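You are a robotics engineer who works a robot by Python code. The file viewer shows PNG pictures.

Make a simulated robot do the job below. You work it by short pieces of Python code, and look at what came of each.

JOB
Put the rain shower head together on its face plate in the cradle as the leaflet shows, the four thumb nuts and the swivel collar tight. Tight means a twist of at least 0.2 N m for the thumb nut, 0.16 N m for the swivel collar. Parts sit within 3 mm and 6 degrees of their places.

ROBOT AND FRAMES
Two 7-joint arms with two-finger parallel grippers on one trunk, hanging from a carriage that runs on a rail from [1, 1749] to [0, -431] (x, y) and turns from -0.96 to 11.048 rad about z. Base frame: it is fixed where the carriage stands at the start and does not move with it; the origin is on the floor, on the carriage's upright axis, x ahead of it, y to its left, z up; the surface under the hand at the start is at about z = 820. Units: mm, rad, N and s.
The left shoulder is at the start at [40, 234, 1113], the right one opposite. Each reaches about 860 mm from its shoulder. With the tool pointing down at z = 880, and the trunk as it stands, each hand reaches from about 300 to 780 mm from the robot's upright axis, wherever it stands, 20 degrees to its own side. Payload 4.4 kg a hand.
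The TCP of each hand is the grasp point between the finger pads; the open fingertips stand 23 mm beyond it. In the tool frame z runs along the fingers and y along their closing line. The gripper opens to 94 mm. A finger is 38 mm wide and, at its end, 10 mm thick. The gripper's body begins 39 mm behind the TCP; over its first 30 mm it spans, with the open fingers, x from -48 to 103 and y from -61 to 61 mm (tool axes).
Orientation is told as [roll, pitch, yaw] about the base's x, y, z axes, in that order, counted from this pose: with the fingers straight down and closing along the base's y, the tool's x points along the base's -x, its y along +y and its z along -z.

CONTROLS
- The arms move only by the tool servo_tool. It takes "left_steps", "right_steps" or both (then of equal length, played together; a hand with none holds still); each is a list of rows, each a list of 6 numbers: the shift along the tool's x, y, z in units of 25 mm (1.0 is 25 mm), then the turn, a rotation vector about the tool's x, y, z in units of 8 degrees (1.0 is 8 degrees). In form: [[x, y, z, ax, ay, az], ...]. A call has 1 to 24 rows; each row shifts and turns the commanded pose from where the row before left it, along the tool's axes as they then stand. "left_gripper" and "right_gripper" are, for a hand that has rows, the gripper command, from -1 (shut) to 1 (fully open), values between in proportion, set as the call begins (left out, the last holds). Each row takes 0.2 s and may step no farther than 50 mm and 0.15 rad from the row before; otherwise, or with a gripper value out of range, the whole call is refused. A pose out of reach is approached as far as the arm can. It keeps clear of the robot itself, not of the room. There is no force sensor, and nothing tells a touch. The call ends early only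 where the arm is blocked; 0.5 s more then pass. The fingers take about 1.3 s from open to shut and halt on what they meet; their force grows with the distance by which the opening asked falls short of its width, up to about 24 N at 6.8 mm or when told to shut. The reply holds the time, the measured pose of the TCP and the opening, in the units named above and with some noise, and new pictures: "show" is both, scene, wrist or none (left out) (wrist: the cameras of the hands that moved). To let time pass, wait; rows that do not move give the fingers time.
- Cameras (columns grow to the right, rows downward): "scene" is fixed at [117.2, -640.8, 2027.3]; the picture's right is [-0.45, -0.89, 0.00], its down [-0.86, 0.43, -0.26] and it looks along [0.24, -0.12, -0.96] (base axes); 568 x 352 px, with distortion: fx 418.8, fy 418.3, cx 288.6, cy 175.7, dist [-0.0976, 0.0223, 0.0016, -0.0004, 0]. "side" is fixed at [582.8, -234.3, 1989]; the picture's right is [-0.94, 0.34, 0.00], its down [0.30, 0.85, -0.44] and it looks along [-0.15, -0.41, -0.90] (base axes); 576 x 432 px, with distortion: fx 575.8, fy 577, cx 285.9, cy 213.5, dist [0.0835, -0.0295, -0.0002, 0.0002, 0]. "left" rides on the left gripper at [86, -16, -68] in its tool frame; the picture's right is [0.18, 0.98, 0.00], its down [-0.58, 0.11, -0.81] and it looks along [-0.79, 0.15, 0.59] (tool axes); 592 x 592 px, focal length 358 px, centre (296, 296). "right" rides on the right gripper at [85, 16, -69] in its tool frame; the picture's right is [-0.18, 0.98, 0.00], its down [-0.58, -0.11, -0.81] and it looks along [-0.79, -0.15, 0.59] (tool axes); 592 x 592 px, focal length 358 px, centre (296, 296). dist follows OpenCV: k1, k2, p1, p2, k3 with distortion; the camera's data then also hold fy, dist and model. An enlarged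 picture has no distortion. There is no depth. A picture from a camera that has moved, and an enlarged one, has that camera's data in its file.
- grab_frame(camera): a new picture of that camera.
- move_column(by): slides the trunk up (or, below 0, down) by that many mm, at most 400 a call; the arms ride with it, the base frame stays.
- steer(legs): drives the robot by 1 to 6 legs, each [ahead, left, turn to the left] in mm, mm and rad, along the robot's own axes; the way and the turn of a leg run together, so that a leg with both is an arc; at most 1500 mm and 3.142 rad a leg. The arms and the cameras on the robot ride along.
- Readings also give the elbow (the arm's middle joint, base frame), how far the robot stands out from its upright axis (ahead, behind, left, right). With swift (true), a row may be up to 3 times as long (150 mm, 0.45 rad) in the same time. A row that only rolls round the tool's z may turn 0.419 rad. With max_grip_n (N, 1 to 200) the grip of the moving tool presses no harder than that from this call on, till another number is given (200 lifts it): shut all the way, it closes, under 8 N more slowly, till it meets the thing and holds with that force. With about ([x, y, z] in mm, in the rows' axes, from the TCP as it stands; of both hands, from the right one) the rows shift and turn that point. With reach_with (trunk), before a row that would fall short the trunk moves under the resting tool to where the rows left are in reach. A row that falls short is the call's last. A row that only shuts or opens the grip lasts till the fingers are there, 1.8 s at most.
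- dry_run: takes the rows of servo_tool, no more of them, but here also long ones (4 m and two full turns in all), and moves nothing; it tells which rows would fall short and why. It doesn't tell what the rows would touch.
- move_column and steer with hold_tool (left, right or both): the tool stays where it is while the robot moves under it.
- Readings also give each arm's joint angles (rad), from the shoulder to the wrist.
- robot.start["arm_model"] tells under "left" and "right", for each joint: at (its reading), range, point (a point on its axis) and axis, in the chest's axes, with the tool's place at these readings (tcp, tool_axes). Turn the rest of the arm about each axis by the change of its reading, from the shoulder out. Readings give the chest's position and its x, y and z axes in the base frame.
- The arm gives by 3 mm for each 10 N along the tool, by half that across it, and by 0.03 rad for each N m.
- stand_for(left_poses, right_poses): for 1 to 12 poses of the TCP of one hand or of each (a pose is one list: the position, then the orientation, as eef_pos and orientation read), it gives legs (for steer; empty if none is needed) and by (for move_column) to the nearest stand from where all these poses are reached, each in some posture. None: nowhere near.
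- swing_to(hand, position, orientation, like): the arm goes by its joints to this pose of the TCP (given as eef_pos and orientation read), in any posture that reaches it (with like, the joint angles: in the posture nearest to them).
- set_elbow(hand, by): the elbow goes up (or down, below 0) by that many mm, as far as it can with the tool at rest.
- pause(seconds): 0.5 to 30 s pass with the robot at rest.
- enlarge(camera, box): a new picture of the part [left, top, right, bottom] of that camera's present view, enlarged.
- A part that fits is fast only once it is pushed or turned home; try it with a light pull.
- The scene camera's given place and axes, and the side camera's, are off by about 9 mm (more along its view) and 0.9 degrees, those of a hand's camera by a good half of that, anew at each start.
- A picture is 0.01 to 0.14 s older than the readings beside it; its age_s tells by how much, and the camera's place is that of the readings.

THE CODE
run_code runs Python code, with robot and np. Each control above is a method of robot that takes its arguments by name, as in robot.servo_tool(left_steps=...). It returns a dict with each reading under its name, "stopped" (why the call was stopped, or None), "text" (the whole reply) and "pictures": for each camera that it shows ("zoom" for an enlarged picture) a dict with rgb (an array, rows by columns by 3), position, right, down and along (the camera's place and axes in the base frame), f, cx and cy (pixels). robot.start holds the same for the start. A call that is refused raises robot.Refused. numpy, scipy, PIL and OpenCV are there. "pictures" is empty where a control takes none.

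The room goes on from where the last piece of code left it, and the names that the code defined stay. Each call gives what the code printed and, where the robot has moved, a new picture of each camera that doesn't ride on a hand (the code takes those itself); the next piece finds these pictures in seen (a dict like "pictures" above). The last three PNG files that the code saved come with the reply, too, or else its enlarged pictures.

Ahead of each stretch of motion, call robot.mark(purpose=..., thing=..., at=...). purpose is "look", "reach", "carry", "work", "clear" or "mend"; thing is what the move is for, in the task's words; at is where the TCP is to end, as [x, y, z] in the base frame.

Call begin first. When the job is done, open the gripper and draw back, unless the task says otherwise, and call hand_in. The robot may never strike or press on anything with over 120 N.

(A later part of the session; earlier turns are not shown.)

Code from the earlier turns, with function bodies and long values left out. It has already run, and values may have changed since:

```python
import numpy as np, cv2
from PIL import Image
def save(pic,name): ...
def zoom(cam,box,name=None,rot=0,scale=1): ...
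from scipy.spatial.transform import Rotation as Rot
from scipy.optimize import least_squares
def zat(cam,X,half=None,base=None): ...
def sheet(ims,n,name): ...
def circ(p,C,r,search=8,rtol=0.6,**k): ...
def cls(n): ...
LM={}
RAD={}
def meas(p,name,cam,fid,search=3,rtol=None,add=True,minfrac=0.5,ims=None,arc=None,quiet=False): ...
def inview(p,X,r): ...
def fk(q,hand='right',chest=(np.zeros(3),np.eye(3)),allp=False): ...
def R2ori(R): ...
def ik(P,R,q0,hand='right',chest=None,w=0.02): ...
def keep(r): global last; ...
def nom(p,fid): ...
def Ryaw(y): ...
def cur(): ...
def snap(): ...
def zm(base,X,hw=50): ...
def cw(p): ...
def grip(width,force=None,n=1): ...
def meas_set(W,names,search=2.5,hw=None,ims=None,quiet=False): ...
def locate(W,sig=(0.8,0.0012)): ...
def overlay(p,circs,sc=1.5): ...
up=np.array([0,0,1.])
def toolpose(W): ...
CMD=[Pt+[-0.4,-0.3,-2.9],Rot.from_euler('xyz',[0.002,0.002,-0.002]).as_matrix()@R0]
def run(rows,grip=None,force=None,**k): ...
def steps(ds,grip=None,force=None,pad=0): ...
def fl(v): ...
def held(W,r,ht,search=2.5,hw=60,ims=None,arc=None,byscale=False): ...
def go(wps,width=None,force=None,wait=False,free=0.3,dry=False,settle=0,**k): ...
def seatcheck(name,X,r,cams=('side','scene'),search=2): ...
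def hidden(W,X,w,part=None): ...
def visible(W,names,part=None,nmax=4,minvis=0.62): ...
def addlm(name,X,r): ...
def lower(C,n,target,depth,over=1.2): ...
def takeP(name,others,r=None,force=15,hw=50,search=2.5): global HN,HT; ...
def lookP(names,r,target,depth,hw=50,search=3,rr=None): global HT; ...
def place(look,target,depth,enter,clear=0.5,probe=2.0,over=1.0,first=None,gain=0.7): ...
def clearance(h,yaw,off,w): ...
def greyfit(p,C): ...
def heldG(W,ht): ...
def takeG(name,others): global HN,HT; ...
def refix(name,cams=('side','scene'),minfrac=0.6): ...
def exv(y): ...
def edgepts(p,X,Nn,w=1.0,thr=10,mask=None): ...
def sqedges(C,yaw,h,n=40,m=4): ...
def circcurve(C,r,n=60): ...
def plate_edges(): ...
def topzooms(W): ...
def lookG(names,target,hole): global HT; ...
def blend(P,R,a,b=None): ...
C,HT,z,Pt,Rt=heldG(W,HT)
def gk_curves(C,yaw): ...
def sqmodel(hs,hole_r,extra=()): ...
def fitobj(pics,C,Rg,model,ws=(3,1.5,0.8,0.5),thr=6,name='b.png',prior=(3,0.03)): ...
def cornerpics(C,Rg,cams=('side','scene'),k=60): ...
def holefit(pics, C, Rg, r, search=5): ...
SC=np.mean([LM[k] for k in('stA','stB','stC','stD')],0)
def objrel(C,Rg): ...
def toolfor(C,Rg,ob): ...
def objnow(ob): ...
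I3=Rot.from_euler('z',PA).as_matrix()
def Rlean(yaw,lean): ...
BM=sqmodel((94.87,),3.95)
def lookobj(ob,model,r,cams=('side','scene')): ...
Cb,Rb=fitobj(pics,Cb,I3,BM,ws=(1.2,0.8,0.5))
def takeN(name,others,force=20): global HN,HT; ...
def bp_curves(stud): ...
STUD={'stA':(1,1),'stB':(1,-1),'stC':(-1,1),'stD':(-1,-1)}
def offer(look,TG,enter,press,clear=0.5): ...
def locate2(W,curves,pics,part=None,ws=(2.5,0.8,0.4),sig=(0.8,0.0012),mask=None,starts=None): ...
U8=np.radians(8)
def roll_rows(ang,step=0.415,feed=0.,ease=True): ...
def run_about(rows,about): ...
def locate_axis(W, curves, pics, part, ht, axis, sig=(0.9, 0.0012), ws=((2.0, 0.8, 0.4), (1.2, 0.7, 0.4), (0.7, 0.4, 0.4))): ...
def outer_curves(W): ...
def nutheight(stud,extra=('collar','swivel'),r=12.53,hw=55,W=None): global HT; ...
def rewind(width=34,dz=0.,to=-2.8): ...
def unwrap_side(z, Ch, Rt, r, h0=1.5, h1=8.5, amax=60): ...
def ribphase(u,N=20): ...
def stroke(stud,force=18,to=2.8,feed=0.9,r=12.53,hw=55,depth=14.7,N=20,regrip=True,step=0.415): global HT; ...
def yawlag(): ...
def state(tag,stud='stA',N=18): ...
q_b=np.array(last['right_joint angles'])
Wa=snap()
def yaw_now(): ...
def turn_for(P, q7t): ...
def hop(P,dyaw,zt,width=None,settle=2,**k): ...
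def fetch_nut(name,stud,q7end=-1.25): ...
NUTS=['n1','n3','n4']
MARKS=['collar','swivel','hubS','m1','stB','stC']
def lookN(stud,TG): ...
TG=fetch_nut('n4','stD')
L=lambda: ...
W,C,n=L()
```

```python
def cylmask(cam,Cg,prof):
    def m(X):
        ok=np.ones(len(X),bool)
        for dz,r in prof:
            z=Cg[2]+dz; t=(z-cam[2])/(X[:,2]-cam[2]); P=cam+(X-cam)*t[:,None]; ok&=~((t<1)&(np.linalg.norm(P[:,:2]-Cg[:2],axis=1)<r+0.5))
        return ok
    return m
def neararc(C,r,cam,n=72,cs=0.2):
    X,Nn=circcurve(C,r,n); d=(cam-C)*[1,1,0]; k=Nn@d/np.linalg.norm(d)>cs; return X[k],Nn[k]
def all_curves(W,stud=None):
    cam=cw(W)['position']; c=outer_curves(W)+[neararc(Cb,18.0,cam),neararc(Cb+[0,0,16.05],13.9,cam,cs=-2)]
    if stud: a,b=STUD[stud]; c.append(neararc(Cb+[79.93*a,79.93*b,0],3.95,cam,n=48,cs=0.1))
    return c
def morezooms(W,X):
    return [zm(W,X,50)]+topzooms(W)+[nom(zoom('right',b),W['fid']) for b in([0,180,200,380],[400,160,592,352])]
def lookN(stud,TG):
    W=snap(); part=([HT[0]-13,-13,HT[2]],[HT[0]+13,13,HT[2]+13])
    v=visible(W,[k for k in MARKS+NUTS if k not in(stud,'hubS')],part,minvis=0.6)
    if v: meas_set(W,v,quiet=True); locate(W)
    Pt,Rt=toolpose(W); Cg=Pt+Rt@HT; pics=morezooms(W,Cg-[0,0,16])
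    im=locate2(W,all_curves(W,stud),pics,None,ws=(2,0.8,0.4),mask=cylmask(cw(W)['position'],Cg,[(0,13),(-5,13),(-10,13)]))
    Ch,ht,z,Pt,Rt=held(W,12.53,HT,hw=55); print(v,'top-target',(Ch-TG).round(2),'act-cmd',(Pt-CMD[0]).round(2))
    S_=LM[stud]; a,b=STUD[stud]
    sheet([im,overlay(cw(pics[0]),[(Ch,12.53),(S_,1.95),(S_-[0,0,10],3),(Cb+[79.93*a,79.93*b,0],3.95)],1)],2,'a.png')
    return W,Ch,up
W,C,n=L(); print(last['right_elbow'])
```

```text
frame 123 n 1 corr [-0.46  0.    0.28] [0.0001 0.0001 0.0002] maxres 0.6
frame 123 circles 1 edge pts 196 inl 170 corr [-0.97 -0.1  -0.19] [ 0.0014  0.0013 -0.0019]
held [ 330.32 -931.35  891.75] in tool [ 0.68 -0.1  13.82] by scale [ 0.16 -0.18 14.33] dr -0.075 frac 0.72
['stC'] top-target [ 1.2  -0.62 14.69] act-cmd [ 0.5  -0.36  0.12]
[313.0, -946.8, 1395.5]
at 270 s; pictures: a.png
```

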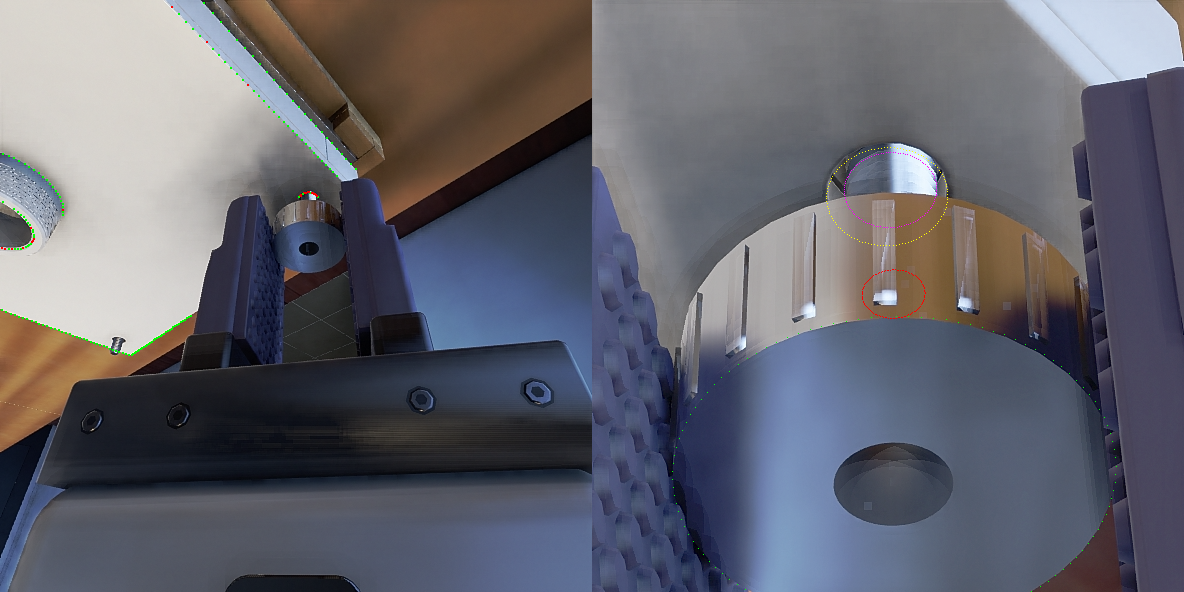

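```python
pics=cornerpics(Cb,I3); Cb2,Rb2=fitobj(pics,Cb,I3,BM,ws=(1.5,0.8,0.5)); print(Cb2-Cb)
for k in('stB','stC'):
    for cam in('side','scene'): meas(zat(cam,LM[k]),k,cam,0,search=1.5,add=False)
seatcheck('m1',LM['m1'],12.53)
```

```text
fit: pts 548 inl 546 C [ 408.28 -850.01  864.12] rot [-0.0015  0.0005  0.0025]
[-0.4707  0.2502 -0.0465]
stB side 0 d [-0.09  0.38] dr -0.03 frac 0.96
stB scene 0 d [0.15 0.03] dr 0.32 frac 0.86
stC side 0 d [-0.57 -0.23] dr 0.16 frac 0.83
stC scene 0 d [-0.63 -0.07] dr 0.03 frac 1.0
m1 side offset [-0.49  0.58] dr -0.06 frac 0.94
m1 scene offset [-0.55  0.36] dr -0.0 frac 0.86
 3d offset [-0.44  0.32 -0.29] [0.05 0.05]
at 270 s; pictures: b.png, seat.png
```

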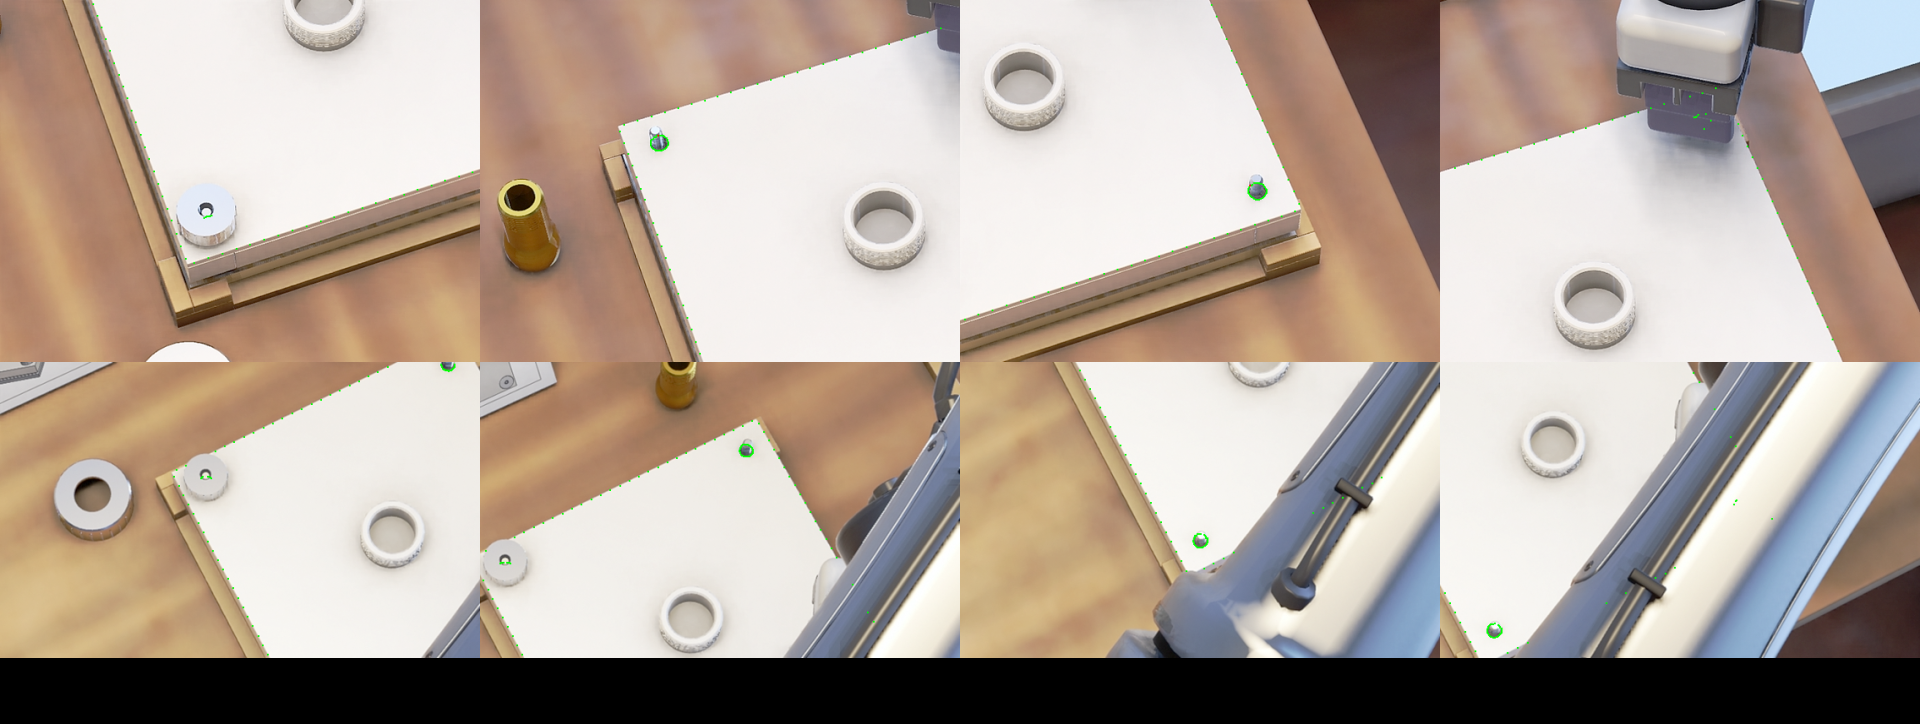

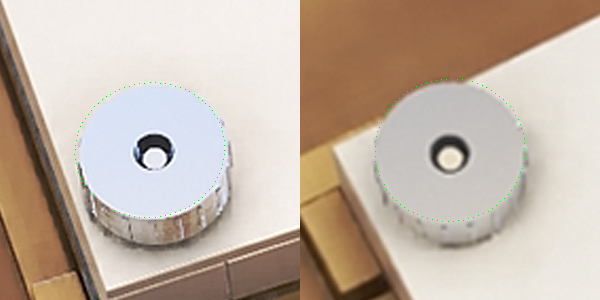

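```python
ST0={k:LM[k].copy() for k in STUD}; NUTON={'stA':'m1'}
def resync():
    global Cb,BYAW
    R=Rot.from_euler('z',BYAW).as_matrix(); pics=cornerpics(Cb,R); C2,R2=fitobj(pics,Cb,R,BM,ws=(1.5,0.8,0.5))
    print('back plate moved',(C2-Cb).round(2)); Cb=np.array([C2[0],C2[1],Cb[2]]); BYAW=Rot.from_matrix(R2).as_euler('xyz')[2]; LM['hubS']=Cb+[0,0,16.05]
    src=[];dst=[]
    for k in STUD:
        nm=NUTON.get(k,k); r=RAD[cls(nm)]
        for p in pics:
            if inview(p,LM[nm],r+2)>3:
                f=circ(p,LM[nm],r,search=1.2,rtol=.15,w=.5)
                if f and f['frac']>0.8 and abs(f['r']-r)<0.12: src.append(ST0[k][:2]-SC[:2]); dst.append(f['C'][:2]-SC[:2])
    src=np.array(src).reshape(-1,2);dst=np.array(dst).reshape(-1,2)
    fn=lambda x,s: s+x[:2]+x[2]*np.stack([-s[:,1],s[:,0]],1)
    x=least_squares(lambda x: np.r_[(fn(x,src)-dst).ravel(),(x[2]-BYAW)*30,(x[:2]-(Cb-Cb00)[:2])*0.3],np.zeros(3),loss='soft_l1',f_scale=0.2).x; print('studs: n',len(src),x.round(4))
    for k in STUD:
        LM[k][:2]=SC[:2]+fn(x,(ST0[k][:2]-SC[:2])[None])[0]
        if k in NUTON: LM[NUTON[k]][:2]=LM[k][:2]
Cb00=Cb.copy(); BYAW=0.0
def bphole(stud): a,b=STUD[stud]; return Cb+79.93*(a*exv(BYAW)+b*exv(BYAW+np.pi/2))
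def outer_curves(W):
    cam=cw(W)['position']; cur_=[sqedges(Cb,BYAW,94.87,n=90,m=1.5)]
    X,Nn=sqedges(Cb-[0,0,20],BYAW,94.87,n=60,m=1.5); k=((cam-X)*Nn).sum(1)>8
    if k.any(): cur_.append((X[k],Nn[k]))
    return cur_
def all_curves(W,stud=None):
    cam=cw(W)['position']; c=outer_curves(W)+[neararc(Cb,18.0,cam)]
    if stud: c.append(neararc(bphole(stud),3.95,cam,n=48,cs=0.1))
    return c
def lookN(stud,TG):
    W=snap(); part=([HT[0]-13,-13,HT[2]],[HT[0]+13,13,HT[2]+13])
    v=visible(W,[k for k in MARKS+NUTS if k not in(stud,'hubS')],part,minvis=0.6)
    if v: meas_set(W,v,quiet=True); locate(W)
    Pt,Rt=toolpose(W); Cg=Pt+Rt@HT; pics=morezooms(W,Cg-[0,0,16])
    im=locate2(W,all_curves(W,stud),pics,None,ws=(2,0.8,0.4),mask=cylmask(cw(W)['position'],Cg,[(0,13),(-5,13),(-10,13)]))
    Ch,ht,z,Pt,Rt=held(W,12.53,HT,hw=55); print(v,'top-target',(Ch-TG).round(2),'act-cmd',(Pt-CMD[0]).round(2))
    S_=LM[stud]
    sheet([im,overlay(cw(pics[0]),[(Ch,12.53),(S_,1.95),(S_-[0,0,10],3),(bphole(stud),3.95)],1)],2,'a.png')
    return W,Ch,up
resync(); TG[:2]=LM['stD'][:2]
HT=HT+0.25*np.array([-1,-0.14,1.0])
def offer(look,TG,enter,press,clear=0.6):
    W,C,n=look(); blend(*toolpose(W),0.6)
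    for i in range(2):
        e=(TG-C)[:2]; h=C[2]-TG[2]
        if np.linalg.norm(e)<clear+0.3*i and h<enter+3.5: break
        dz=min(enter+1.0-h,0.); e=e*0.75
        steps([[e[0],e[1],dz*0.5],[e[0],e[1],dz]] if dz<-2 else [[e[0],e[1],dz]],pad=2)
        W,C,n=look(); blend(*toolpose(W),0.5)
    e=(TG-C)[:2]*0.6; dz=press-(C[2]-TG[2])
    steps([[e[0],e[1],dz*t] for t in(0.15,0.4,0.7,1)],pad=1)
    return look()
W,C,n=offer(L,TG,10,2.7)
```

```text
fit: pts 547 inl 546 C [ 408.28 -850.01  864.11] rot [-0.0014  0.0002  0.0026]
back plate moved [-0.48  0.25 -0.06]
studs: n 5 [-0.3895  0.2034  0.0034]
frame 124 n 1 corr [-1.03 -0.12  0.31] [0.0001 0.0002 0.0004] maxres 1.3
frame 124 circles 1 edge pts 170 inl 154 corr [-1.31  0.09  0.1 ] [ 0.0003  0.001  -0.0006]
held [ 329.72 -931.18  891.72] in tool [ 0.42 -0.13 14.07] by scale [ 0.14 -0.17 14.34] dr -0.04 frac 0.69
['stC'] top-target [ 0.73 -0.38 14.65] act-cmd [ 0.1  -0.33  0.33]
steps: meas-cmd [-0.4 -0.4 -0.2] w 24.1 t 271.2
frame 125 n 1 corr [-0.09  0.21  0.48] [0.0003 0.0001 0.    ] maxres 0.6
frame 125 circles 1 edge pts 159 inl 152 corr [-0.16  0.52  0.41] [0.0001 0.0003 0.0001]
held [ 328.58 -930.59  888.16] in tool [ 0.42 -0.14 14.07] by scale [ 0.19 -0.17 14.3 ] dr -0.034 frac 0.71
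['stC'] top-target [-0.42  0.21 11.09] act-cmd [-0.56  0.16  0.22]
steps: meas-cmd [-0.6  0.5  1.3] w 24.1 t 272.4
frame 126 circles 0 edge pts 127 inl 121 corr [-0.08 -0.33 -0.22] [ 0.0011 -0.0008  0.0033]
held [ 328.36 -930.84  880.72] in tool [ 0.54 -0.14 14.07] by scale [ 0.46 -0.15 14.15] dr -0.011 frac 0.78
[] top-target [-0.63 -0.04  3.65] act-cmd [-0.85  0.01  1.06]
at 272 s; pictures: scene, side, b.png, a.png
```

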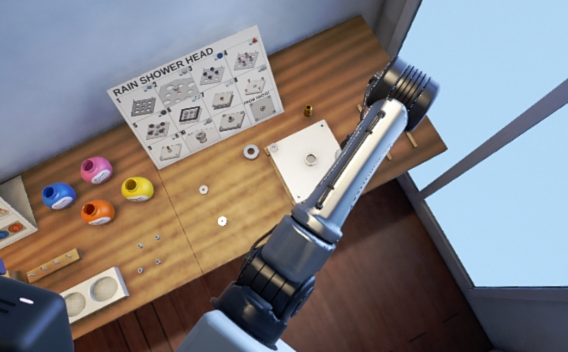

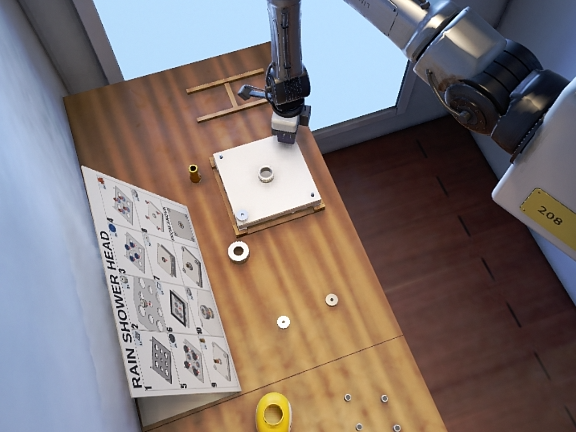

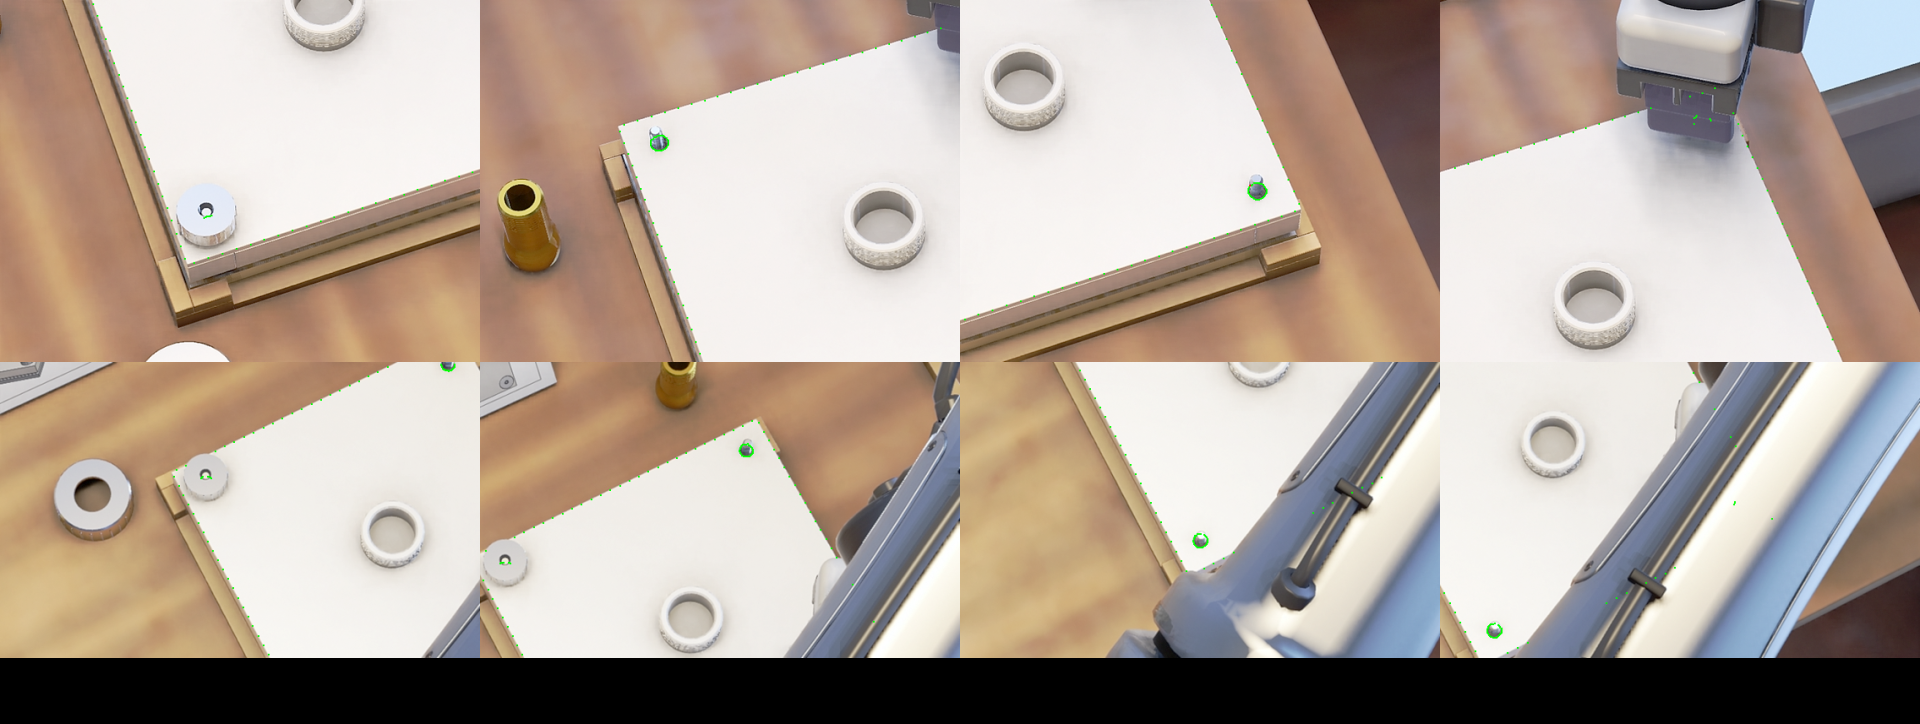

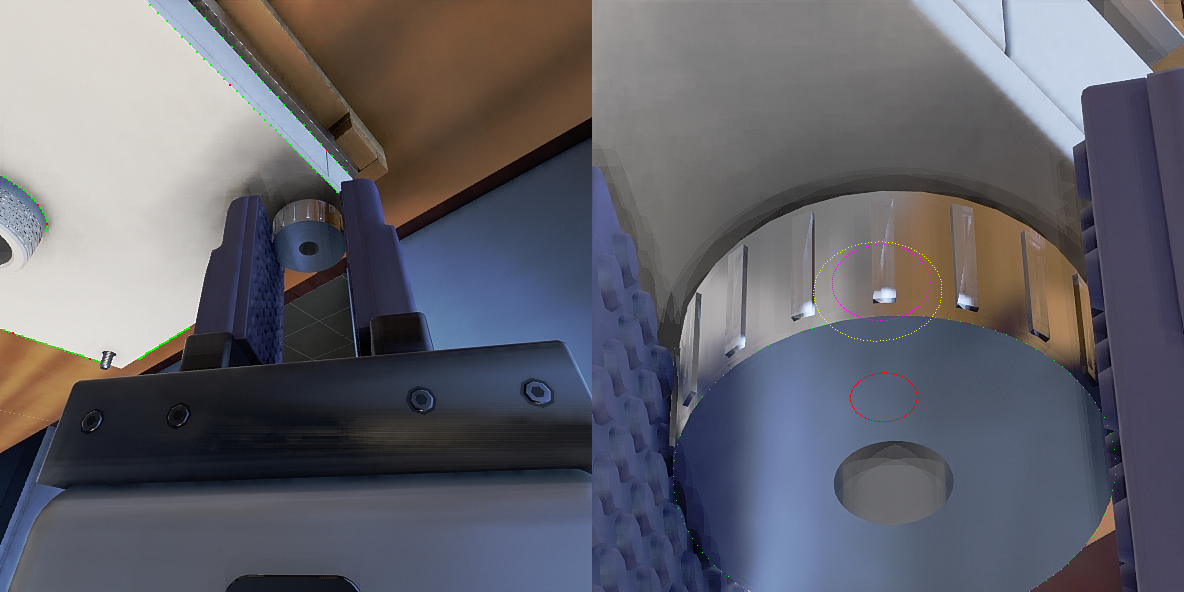

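```python
def nutheight(stud,r=12.53,hw=55,W=None):
    global HT
    W=W or snap(); S_=LM[stud]
    Ch,ht,z,Pt,Rt=held(W,r,HT,hw=hw,byscale=True); part=([ht[0]-r-1,-r-1+ht[1],ht[2]],[ht[0]+r+1,r+1+ht[1],ht[2]+13])
    v=visible(W,[k for k in MARKS+NUTS if k not in(stud,'hubS')],part,minvis=0.7)
    if v: meas_set(W,v,quiet=True)
    im=locate_axis(W,all_curves(W),morezooms(W,Ch-[0,0,16])[1:],part,ht,S_); Pt,Rt=toolpose(W); Ch=Pt+Rt@ht; HT=ht
    print('TOP over back plate',round(Ch[2]-Cb[2],2),'act-cmd',(Pt-CMD[0]).round(2),v)
    sheet([im,overlay(cw(z),[(Ch,r)],1)],2,'a.png'); return W,Ch
def start_nut(stud):
    robot.mark(purpose='work',thing='thumb nut',at=fl([LM[stud][0],LM[stud][1],Cb[2]+12.9+14.5]))
    q7=last['right_joint angles'][6]; a=2.85-q7
    rr=run_about(roll_rows(a,feed=0.4+a/6.283)+[[0.]*6],[HT[0],HT[1],0]); print('first stroke',round(a,2),rr['right_joint angles'],rr['stopped'])
    W,C=nutheight(stud); over=(toolpose(W)[0]-CMD[0])
    steps([[over[0]*0.5,over[1]*0.5,max(over[2]-0.4,0)]]) if over[2]>1.2 else None
    rewind(to=-2.85); W,C=nutheight(stud); print(last['right_joint angles']); return C[2]-Cb[2]
hs=[start_nut('stD')]
rr,slip,lag=stroke('stD',N=18,to=2.85); rewind(to=-2.85); W,C=nutheight('stD'); hs.append(C[2]-Cb[2]); print(np.round(hs,2),last['right_joint angles'])
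```

```text
first stroke 3.87 [0.869, 1.852, -2.117, 1.927, 1.127, -0.377, 2.056] None
held [ 327.8  -930.09  880.63] in tool [ 0.51 -0.14 14.07] by scale [ 0.44 -0.15 14.14] dr -0.009 frac 0.81
frame 127 circles 0 edge pts 61 inl 61 corr [ 1.31 -0.63  0.14] [-0.0001 -0.0004  0.0001]
TOP over back plate 16.55 act-cmd [ 0.16 -0.09  2.14] []
steps: meas-cmd [-1.3  0.6  0.2] w 24.0 t 275.4
rewound: q7 -1.515 w 34.0 t 279.3
held [ 330.39 -930.71  881.67] in tool [ 0.75 -1.29 14.13] by scale [-0.38 -1.46 15.22] dr -0.16 frac 0.92
frame 128 circles 0 edge pts 58 inl 56 corr [-0.27  0.21 -0.01] [-0.0002  0.0001  0.0001]
TOP over back plate 16.4 act-cmd [ 0.66 -0.91  1.34] []
[-0.422, 1.824, -1.134, 1.918, 0.023, -0.117, -1.515]
grip 23.8 [329.2, -930.3, 895.0] 281.0
held [ 328.85 -930.39  880.14] in tool [-0.37 -0.1  14.86] by scale [-0.77 -0.15 15.24] dr -0.056 frac 0.75
held [ 329.42 -930.52  879.16] in tool [-0.8  -0.17 15.24] by scale [-0.52 -0.13 14.97] dr 0.039 frac 0.81
STROKE q7 -1.515 -> 1.576 yaw lag 0.0061 -> -0.0021 rib slip deg -0.7 [0.23 0.19] w 23.8 t 283.8 stopped None
rewound: q7 -1.663 w 33.9 t 287.3
held [ 327.56 -931.32  879.06] in tool [-0.19  0.95 15.24] by scale [ 0.8   1.07 14.28] dr 0.143 frac 0.97
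frame 131 circles 0 edge pts 53 inl 53 corr [ 0.61 -0.09 -0.21] [-0.001  -0.0006 -0.0013]
TOP over back plate 15.64 act-cmd [ 0.4  -0.65  0.9 ] []
[16.4  15.64] [-0.401, 1.801, -1.145, 1.911, 0.093, -0.131, -1.663]
at 287 s; pictures: scene, side, ribs.png, a.png
```

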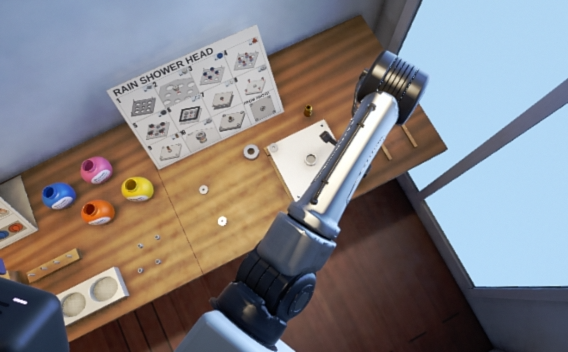

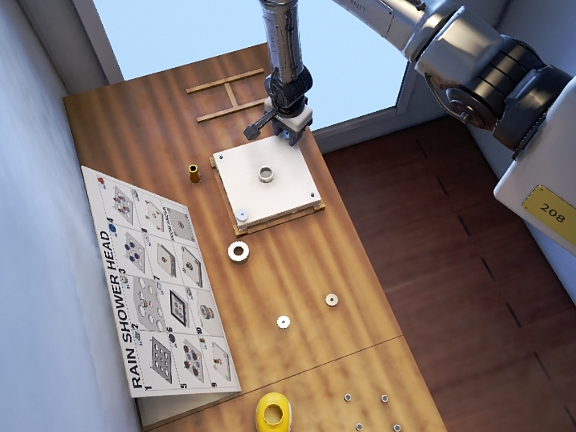

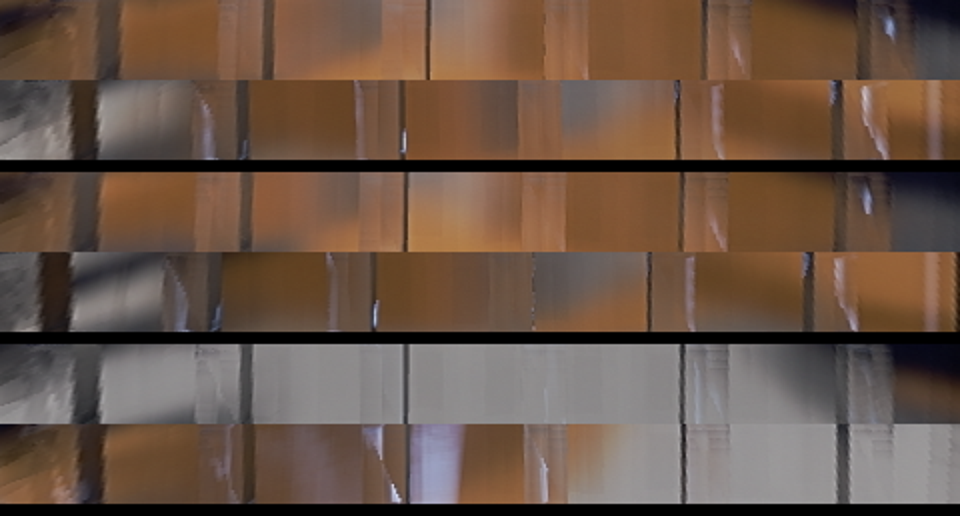

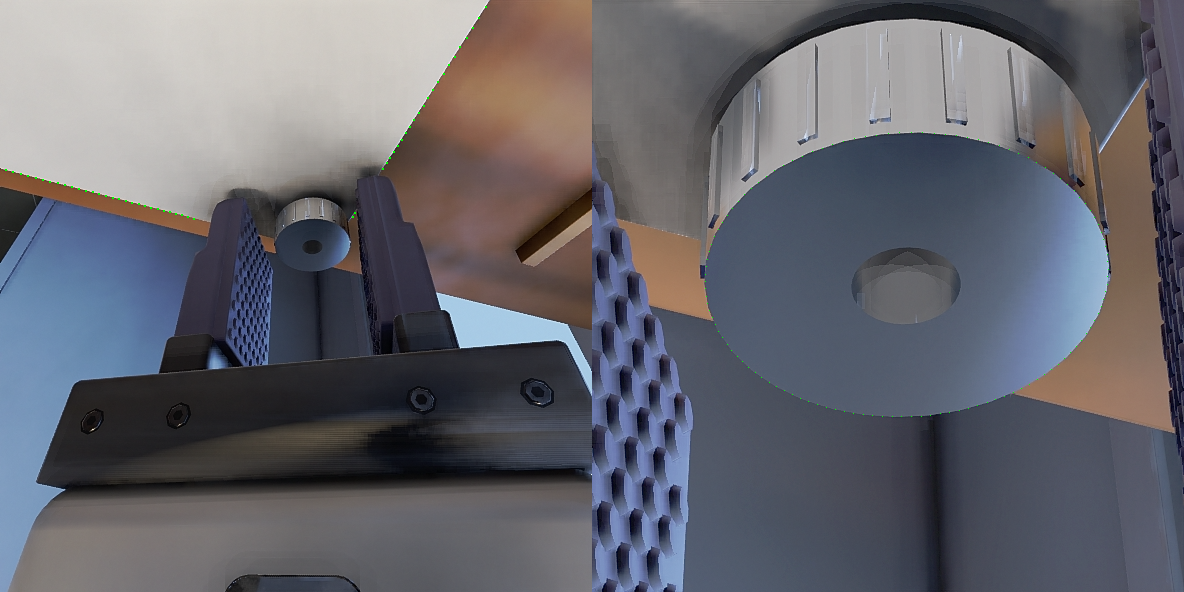

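```python
def by(a): return last['right_joint angles'][6]+a
for i in range(2):
    rr,slip,lag=stroke('stD',N=18,to=by(6.0),feed=0.95); print(last['right_joint angles'])
    assert not rr['stopped']
    rewind(to=by(-6.0)); W,C=nutheight('stD'); hs.append(C[2]-Cb[2])
print(np.round(hs,2),last['right_joint angles'])
```

```text
grip 23.8 [329.2, -930.6, 893.3] 288.8
held [ 328.79 -930.67  878.73] in tool [-0.43 -0.17 14.57] by scale [-0.26 -0.14 14.41] dr 0.024 frac 0.79
held [ 329.28 -929.59  878.29] in tool [-0.41 -0.16 14.41] by scale [-0.17 -0.13 14.19] dr 0.034 frac 0.81
STROKE q7 -1.663 -> 2.967 yaw lag 0.0061 -> 0.0039 rib slip deg -2.0 [0.25 0.26] w 23.7 t 292.5 stopped None
[1.206, 1.904, -2.354, 1.906, 1.164, -0.483, 2.967]
rewound: q7 -1.686 w 33.5 t 296.9
held [ 328.04 -929.85  877.99] in tool [-1.43  0.8  14.42] by scale [-1.03  0.85 14.04] dr 0.056 frac 0.99
frame 134 circles 0 edge pts 52 inl 52 corr [ 0.55 -1.03  0.55] [0.0001 0.0002 0.001 ]
TOP over back plate 14.76 act-cmd [1.15 0.62 0.44] []
grip 24.0 [327.6, -929.2, 893.1] 298.2
held [ 327.4 -929.1  878.6] in tool [-0.09 -0.17 14.5 ] by scale [ 0.1  -0.15 14.32] dr 0.027 frac 0.86
held [ 328.9  -929.98  877.68] in tool [ 0.14 -0.14 14.32] by scale [ 0.15 -0.14 14.31] dr 0.001 frac 0.82
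STROKE q7 -1.682 -> 2.965 yaw lag 0.0031 -> 0.0009 rib slip deg 0.2 [0.23 0.26] w 24.0 t 301.8 stopped None
[1.138, 1.913, -2.292, 1.923, 1.173, -0.476, 2.965]
rewound: q7 -1.548 w 34.2 t 306.1
held [ 328.57 -932.24  878.68] in tool [ 0.97  0.46 14.32] by scale [ 0.69  0.42 14.59] dr -0.041 frac 0.96
frame 137 circles 0 edge pts 52 inl 52 corr [ 0.66  1.53 -0.44] [0.0006 0.0001 0.0006]
TOP over back plate 13.78 act-cmd [0.15 0.29 0.51] []
[16.4  15.64 14.76 13.78] [-0.431, 1.827, -1.131, 1.927, -0.01, -0.126, -1.548]
at 306 s; pictures: scene, side, ribs.png, a.png
```

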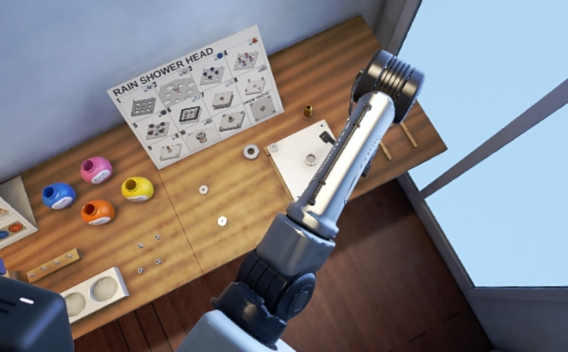

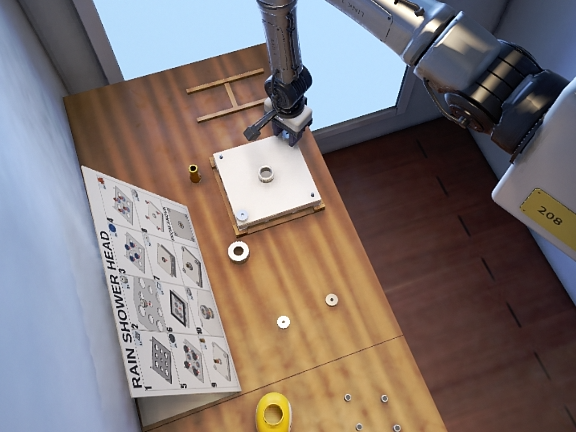

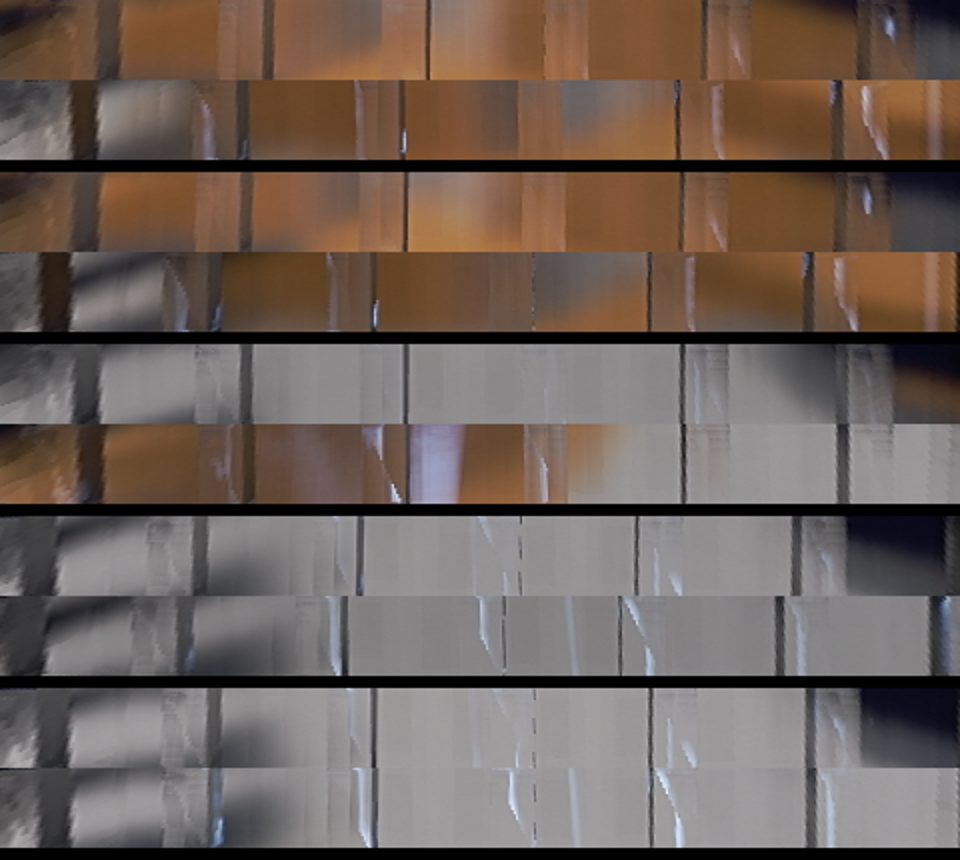

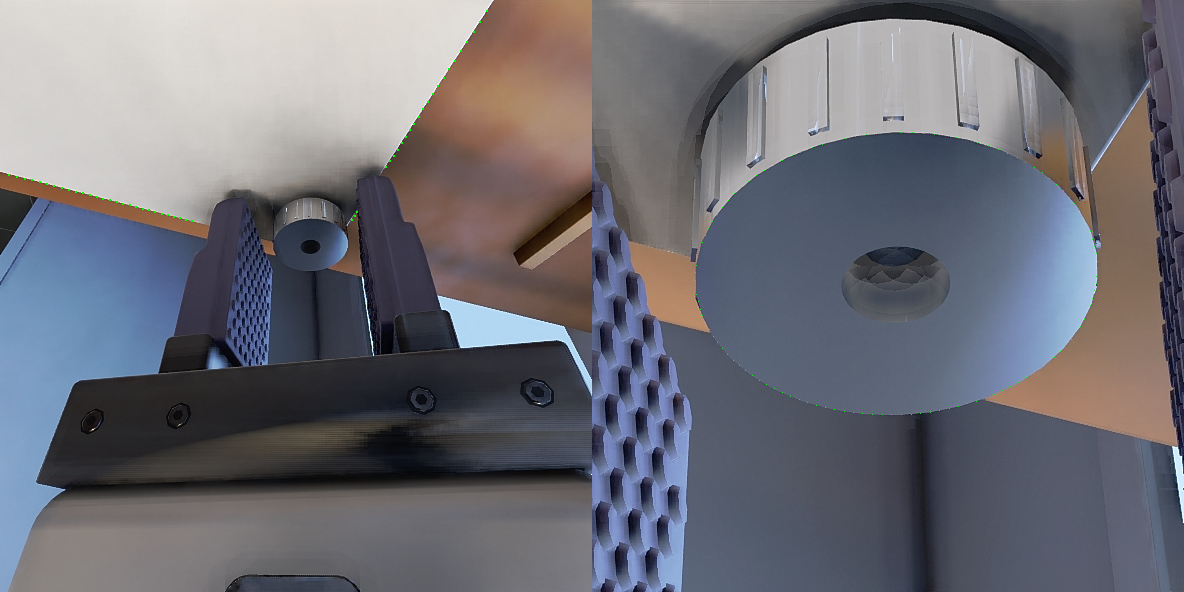

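```python
def nutangle(r=12.53,hw=55,N=18):
    global HT
    W=snap(); Ch,ht,z,Pt,Rt=held(W,r,HT,hw=hw,byscale=True); HT=ht; u=unwrap_side(cw(z),Ch,Rt,r+0.2); ph=ribphase(u,N); save(z,'n.png')
    return ph[0],u
def tight_test(a=0.16,r=12.53,hw=55,N=18):
    p0,u0=nutangle(r,hw,N)
    rr=run_about([[0,0,0,0,0,a/3/U8]]*3+[[0.]*6],[HT[0],HT[1],0])
    p1,u1=nutangle(r,hw,N); per=360/N; slip=(p0-p1+per/4)%per-per/4
    Image.fromarray(np.vstack([u0,u1])).resize((960,160)).save('ribs.png')
    print('TEST hand turned',round(np.degrees(a),1),'deg, pads slipped',round(slip,1),'deg; q7',rr['right_joint angles'][6],'lag',yawlag()); return slip>0.7*np.degrees(a)
run(roll_rows(-0.8))
rr,slip,lag=stroke('stD',force=200,N=18,to=by(6.4),feed=0.9); print(last['right_joint angles'])
t_=tight_test(); W,C=nutheight('stD'); print(t_)
```

```text
grip 23.8 [329.3, -931.2, 892.8] 307.6
held [ 329.92 -929.13  878.2 ] in tool [ 2.22  0.03 14.59] by scale [ 1.34 -0.09 15.46] dr -0.127 frac 0.89
held [ 327.46 -930.85  875.25] in tool [-0.87 -0.35 15.45] by scale [ 0.45 -0.17 14.17] dr 0.191 frac 0.86
STROKE q7 -2.042 -> 2.594 yaw lag 0.0091 -> 0.01 rib slip deg -3.6 [0.24 0.26] w 23.8 t 311.4 stopped None
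[1.054, 1.876, -2.253, 1.913, 1.166, -0.422, 2.594]
held [ 327.46 -930.85  875.25] in tool [-0.88 -0.36 15.45] by scale [ 0.47 -0.17 14.15] dr 0.193 frac 0.86
held [ 328.03 -929.79  876.35] in tool [ 0.64 -0.15 14.15] by scale [ 0.78 -0.13 14.01] dr 0.02 frac 0.9
TEST hand turned 9.2 deg, pads slipped 9.1 deg; q7 2.758 lag 0.0079
held [ 328.12 -929.67  876.48] in tool [ 0.78 -0.13 14.01] by scale [ 0.74 -0.14 14.05] dr -0.006 frac 0.9
frame 142 circles 0 edge pts 57 inl 57 corr [ 0.73 -0.98  0.89] [0.0006 0.0009 0.0023]
TOP over back plate 13.18 act-cmd [ 0.94 -0.44  0.26] []
True
at 312 s; pictures: scene, side, n.png, ribs.png, a.png
```

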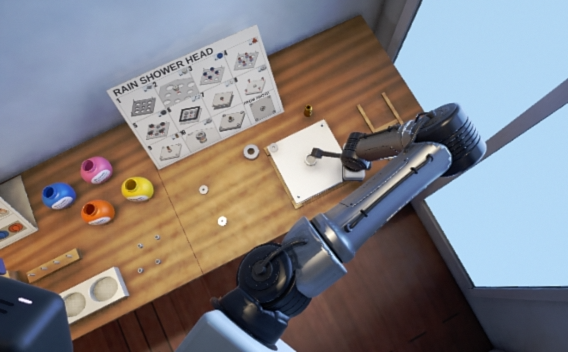

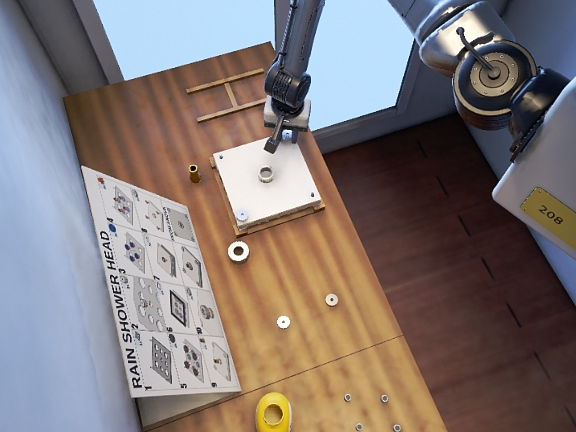

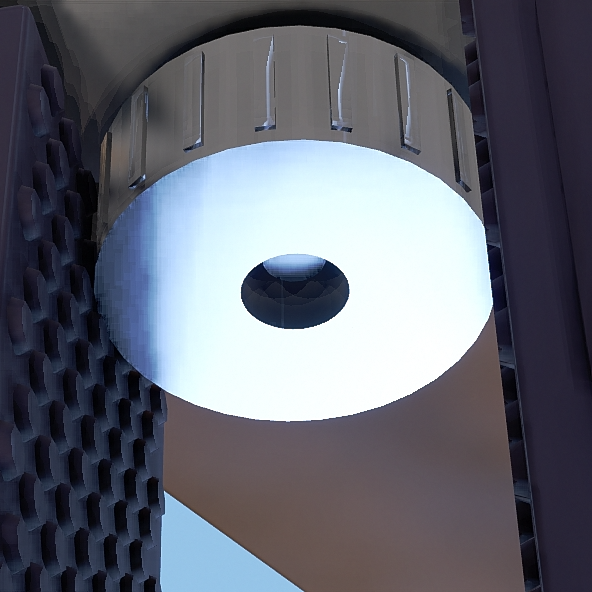

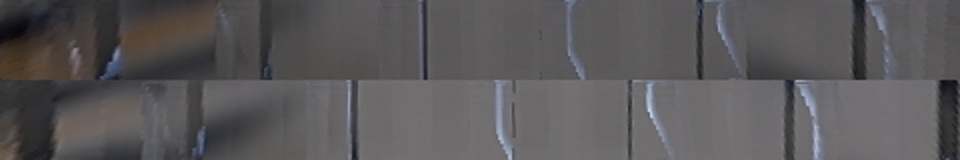

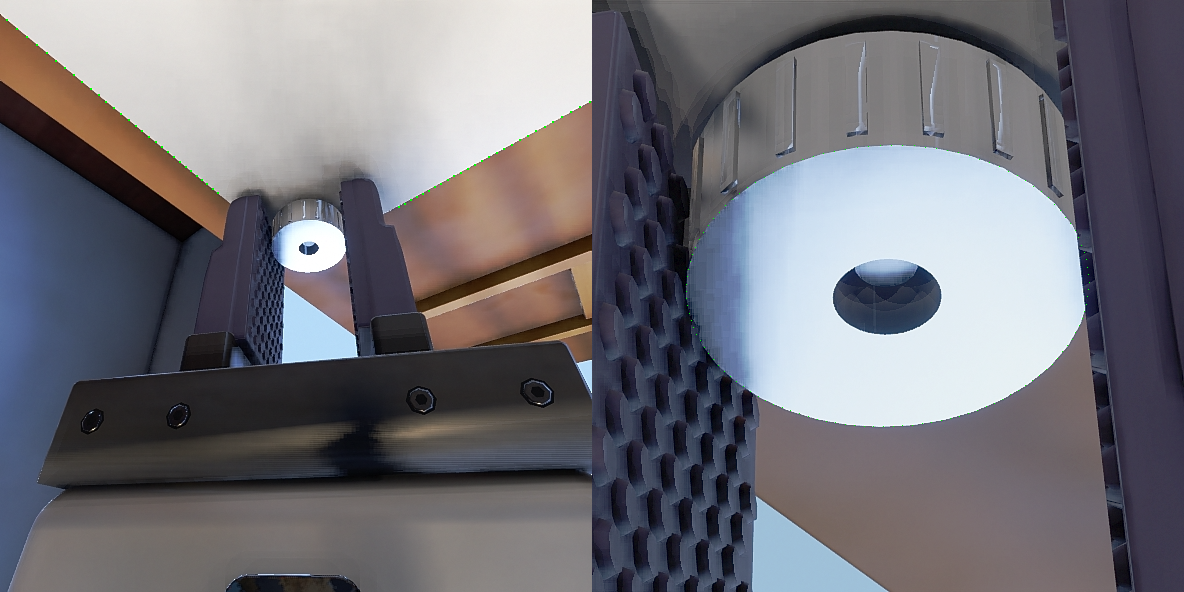

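```python
def let_go(thing,w=40):
    robot.mark(purpose='clear',thing=thing,at=fl(CMD[0]+[0,0,40])); grip(w)
def fetch_nut(name,stud,q7end=-1.25):
    global TG
    C=LM[name]; Pn=C+[0,0,16]; Ps=LM[stud]+[0,0,25]
    dtot,q2=turn_for(Ps,q7end); print('turn',round(dtot,2),'joints at the stud',q2.round(2))
    robot.mark(purpose='reach',thing='thumb nut',at=fl(Pn))
    hop(Pn,dtot*0.5,935,width=40)
    others=[k for k in NUTS if k!=name]+['collar']
    W=snap(); meas_set(W,[name]+visible(W,others),search=4,quiet=True); locate(W); Pt,Rt=toolpose(W); t=Rt.T@(C-Pt); print('nut in tool',t.round(2)); save(W,'w.png')
    blend(Pt,Rt,0.7); d=np.array([t[0]*0.8,t[1]*0.8,(t[2]-14.6)*0.8])
    resync()
    if abs(d[0])>0.6 or abs(d[1])>1.5 or abs(d[2])>1: steps([Rt@d])
    takeN(name,others); NUTS.remove(name)
    TG=np.array([*LM[stud][:2],Cb[2]+12.9])
    dyaw,q2=turn_for(Ps,q7end); R=Ryaw(yaw_now()+dyaw); P=TG-R@HT
    robot.mark(purpose='carry',thing='thumb nut',at=fl(P+[0,0,4]))
    hop(P+[0,0,14.5],dyaw,940,settle=3)
addlm('m2',[*LM['stD'][:2],Cb[2]+12.9],12.53); NUTON['stD']='m2'; MARKS=['collar','swivel','hubS','m1','m2','stC']
blend(*toolpose(W),0.5)
let_go('thumb nut')
fetch_nut('n1','stB',q7end=-1.4)
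L=lambda: lookN('stB',TG)
W,C,n=L()
```

```text
grip 40.2 [326.8, -931.6, 889.8] 313.2
turn 3.81 joints at the stud [ 1.25  1.67 -2.14  1.58  1.61 -0.68 -0.36]
19 rows; err [-1.8 -3.8 -1.1] [-0.     0.003  0.004] t 317.1 w 40.2 q [1.094, 0.974, -1.913, 1.861, 1.026, -0.981, 1.726]
frame 143 n 1 corr [ 0.02  2.08 -0.25] [0.0003 0.     0.0002] maxres 2.6
nut in tool [-1.49  1.98 14.62]
fit: pts 464 inl 457 C [ 408.05 -849.8   863.84] rot [-0.0037  0.0016 -0.0009]
back plate moved [-0.23  0.21 -0.33]
studs: n 3 [-0.6052  0.514  -0.0005]
steps: meas-cmd [ 0.9  1.5 -0.7] w 40.2 t 317.6
grip 23.3 [481.2, -533.4, 847.5] 318.7
held [ 481.53 -533.53  833.22] in tool [-0.39 -0.08 14.28] by scale [-0.72 -0.13 14.6 ] dr -0.048 frac 0.82
shift [ 1.66  0.86 -0.32] act-cmd [ 0.96  1.27 -0.63]
20 rows; err [-0.1  2.6  0.3] [-0.006 -0.003 -0.004] t 322.8 w 23.3 q [1.168, 1.714, -2.014, 1.634, 1.573, -0.726, -1.361]
frame 145 n 1 corr [-0.33  0.85 -0.23] [0.0001 0.0001 0.0002] maxres 1.2
frame 145 circles 1 edge pts 154 inl 143 corr [-0.16  0.83 -0.22] [-0.0014 -0.0007  0.0018]
held [ 488.01 -927.06  891.55] in tool [-0.7  -0.14 14.6 ] by scale [-1.15 -0.2  15.03] dr -0.063 frac 0.74
['swivel'] top-target [-0.3   3.21 14.48] act-cmd [-0.34  2.55 -0.12]
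at 323 s; pictures: scene, side, b.png, g.png, a.png
```

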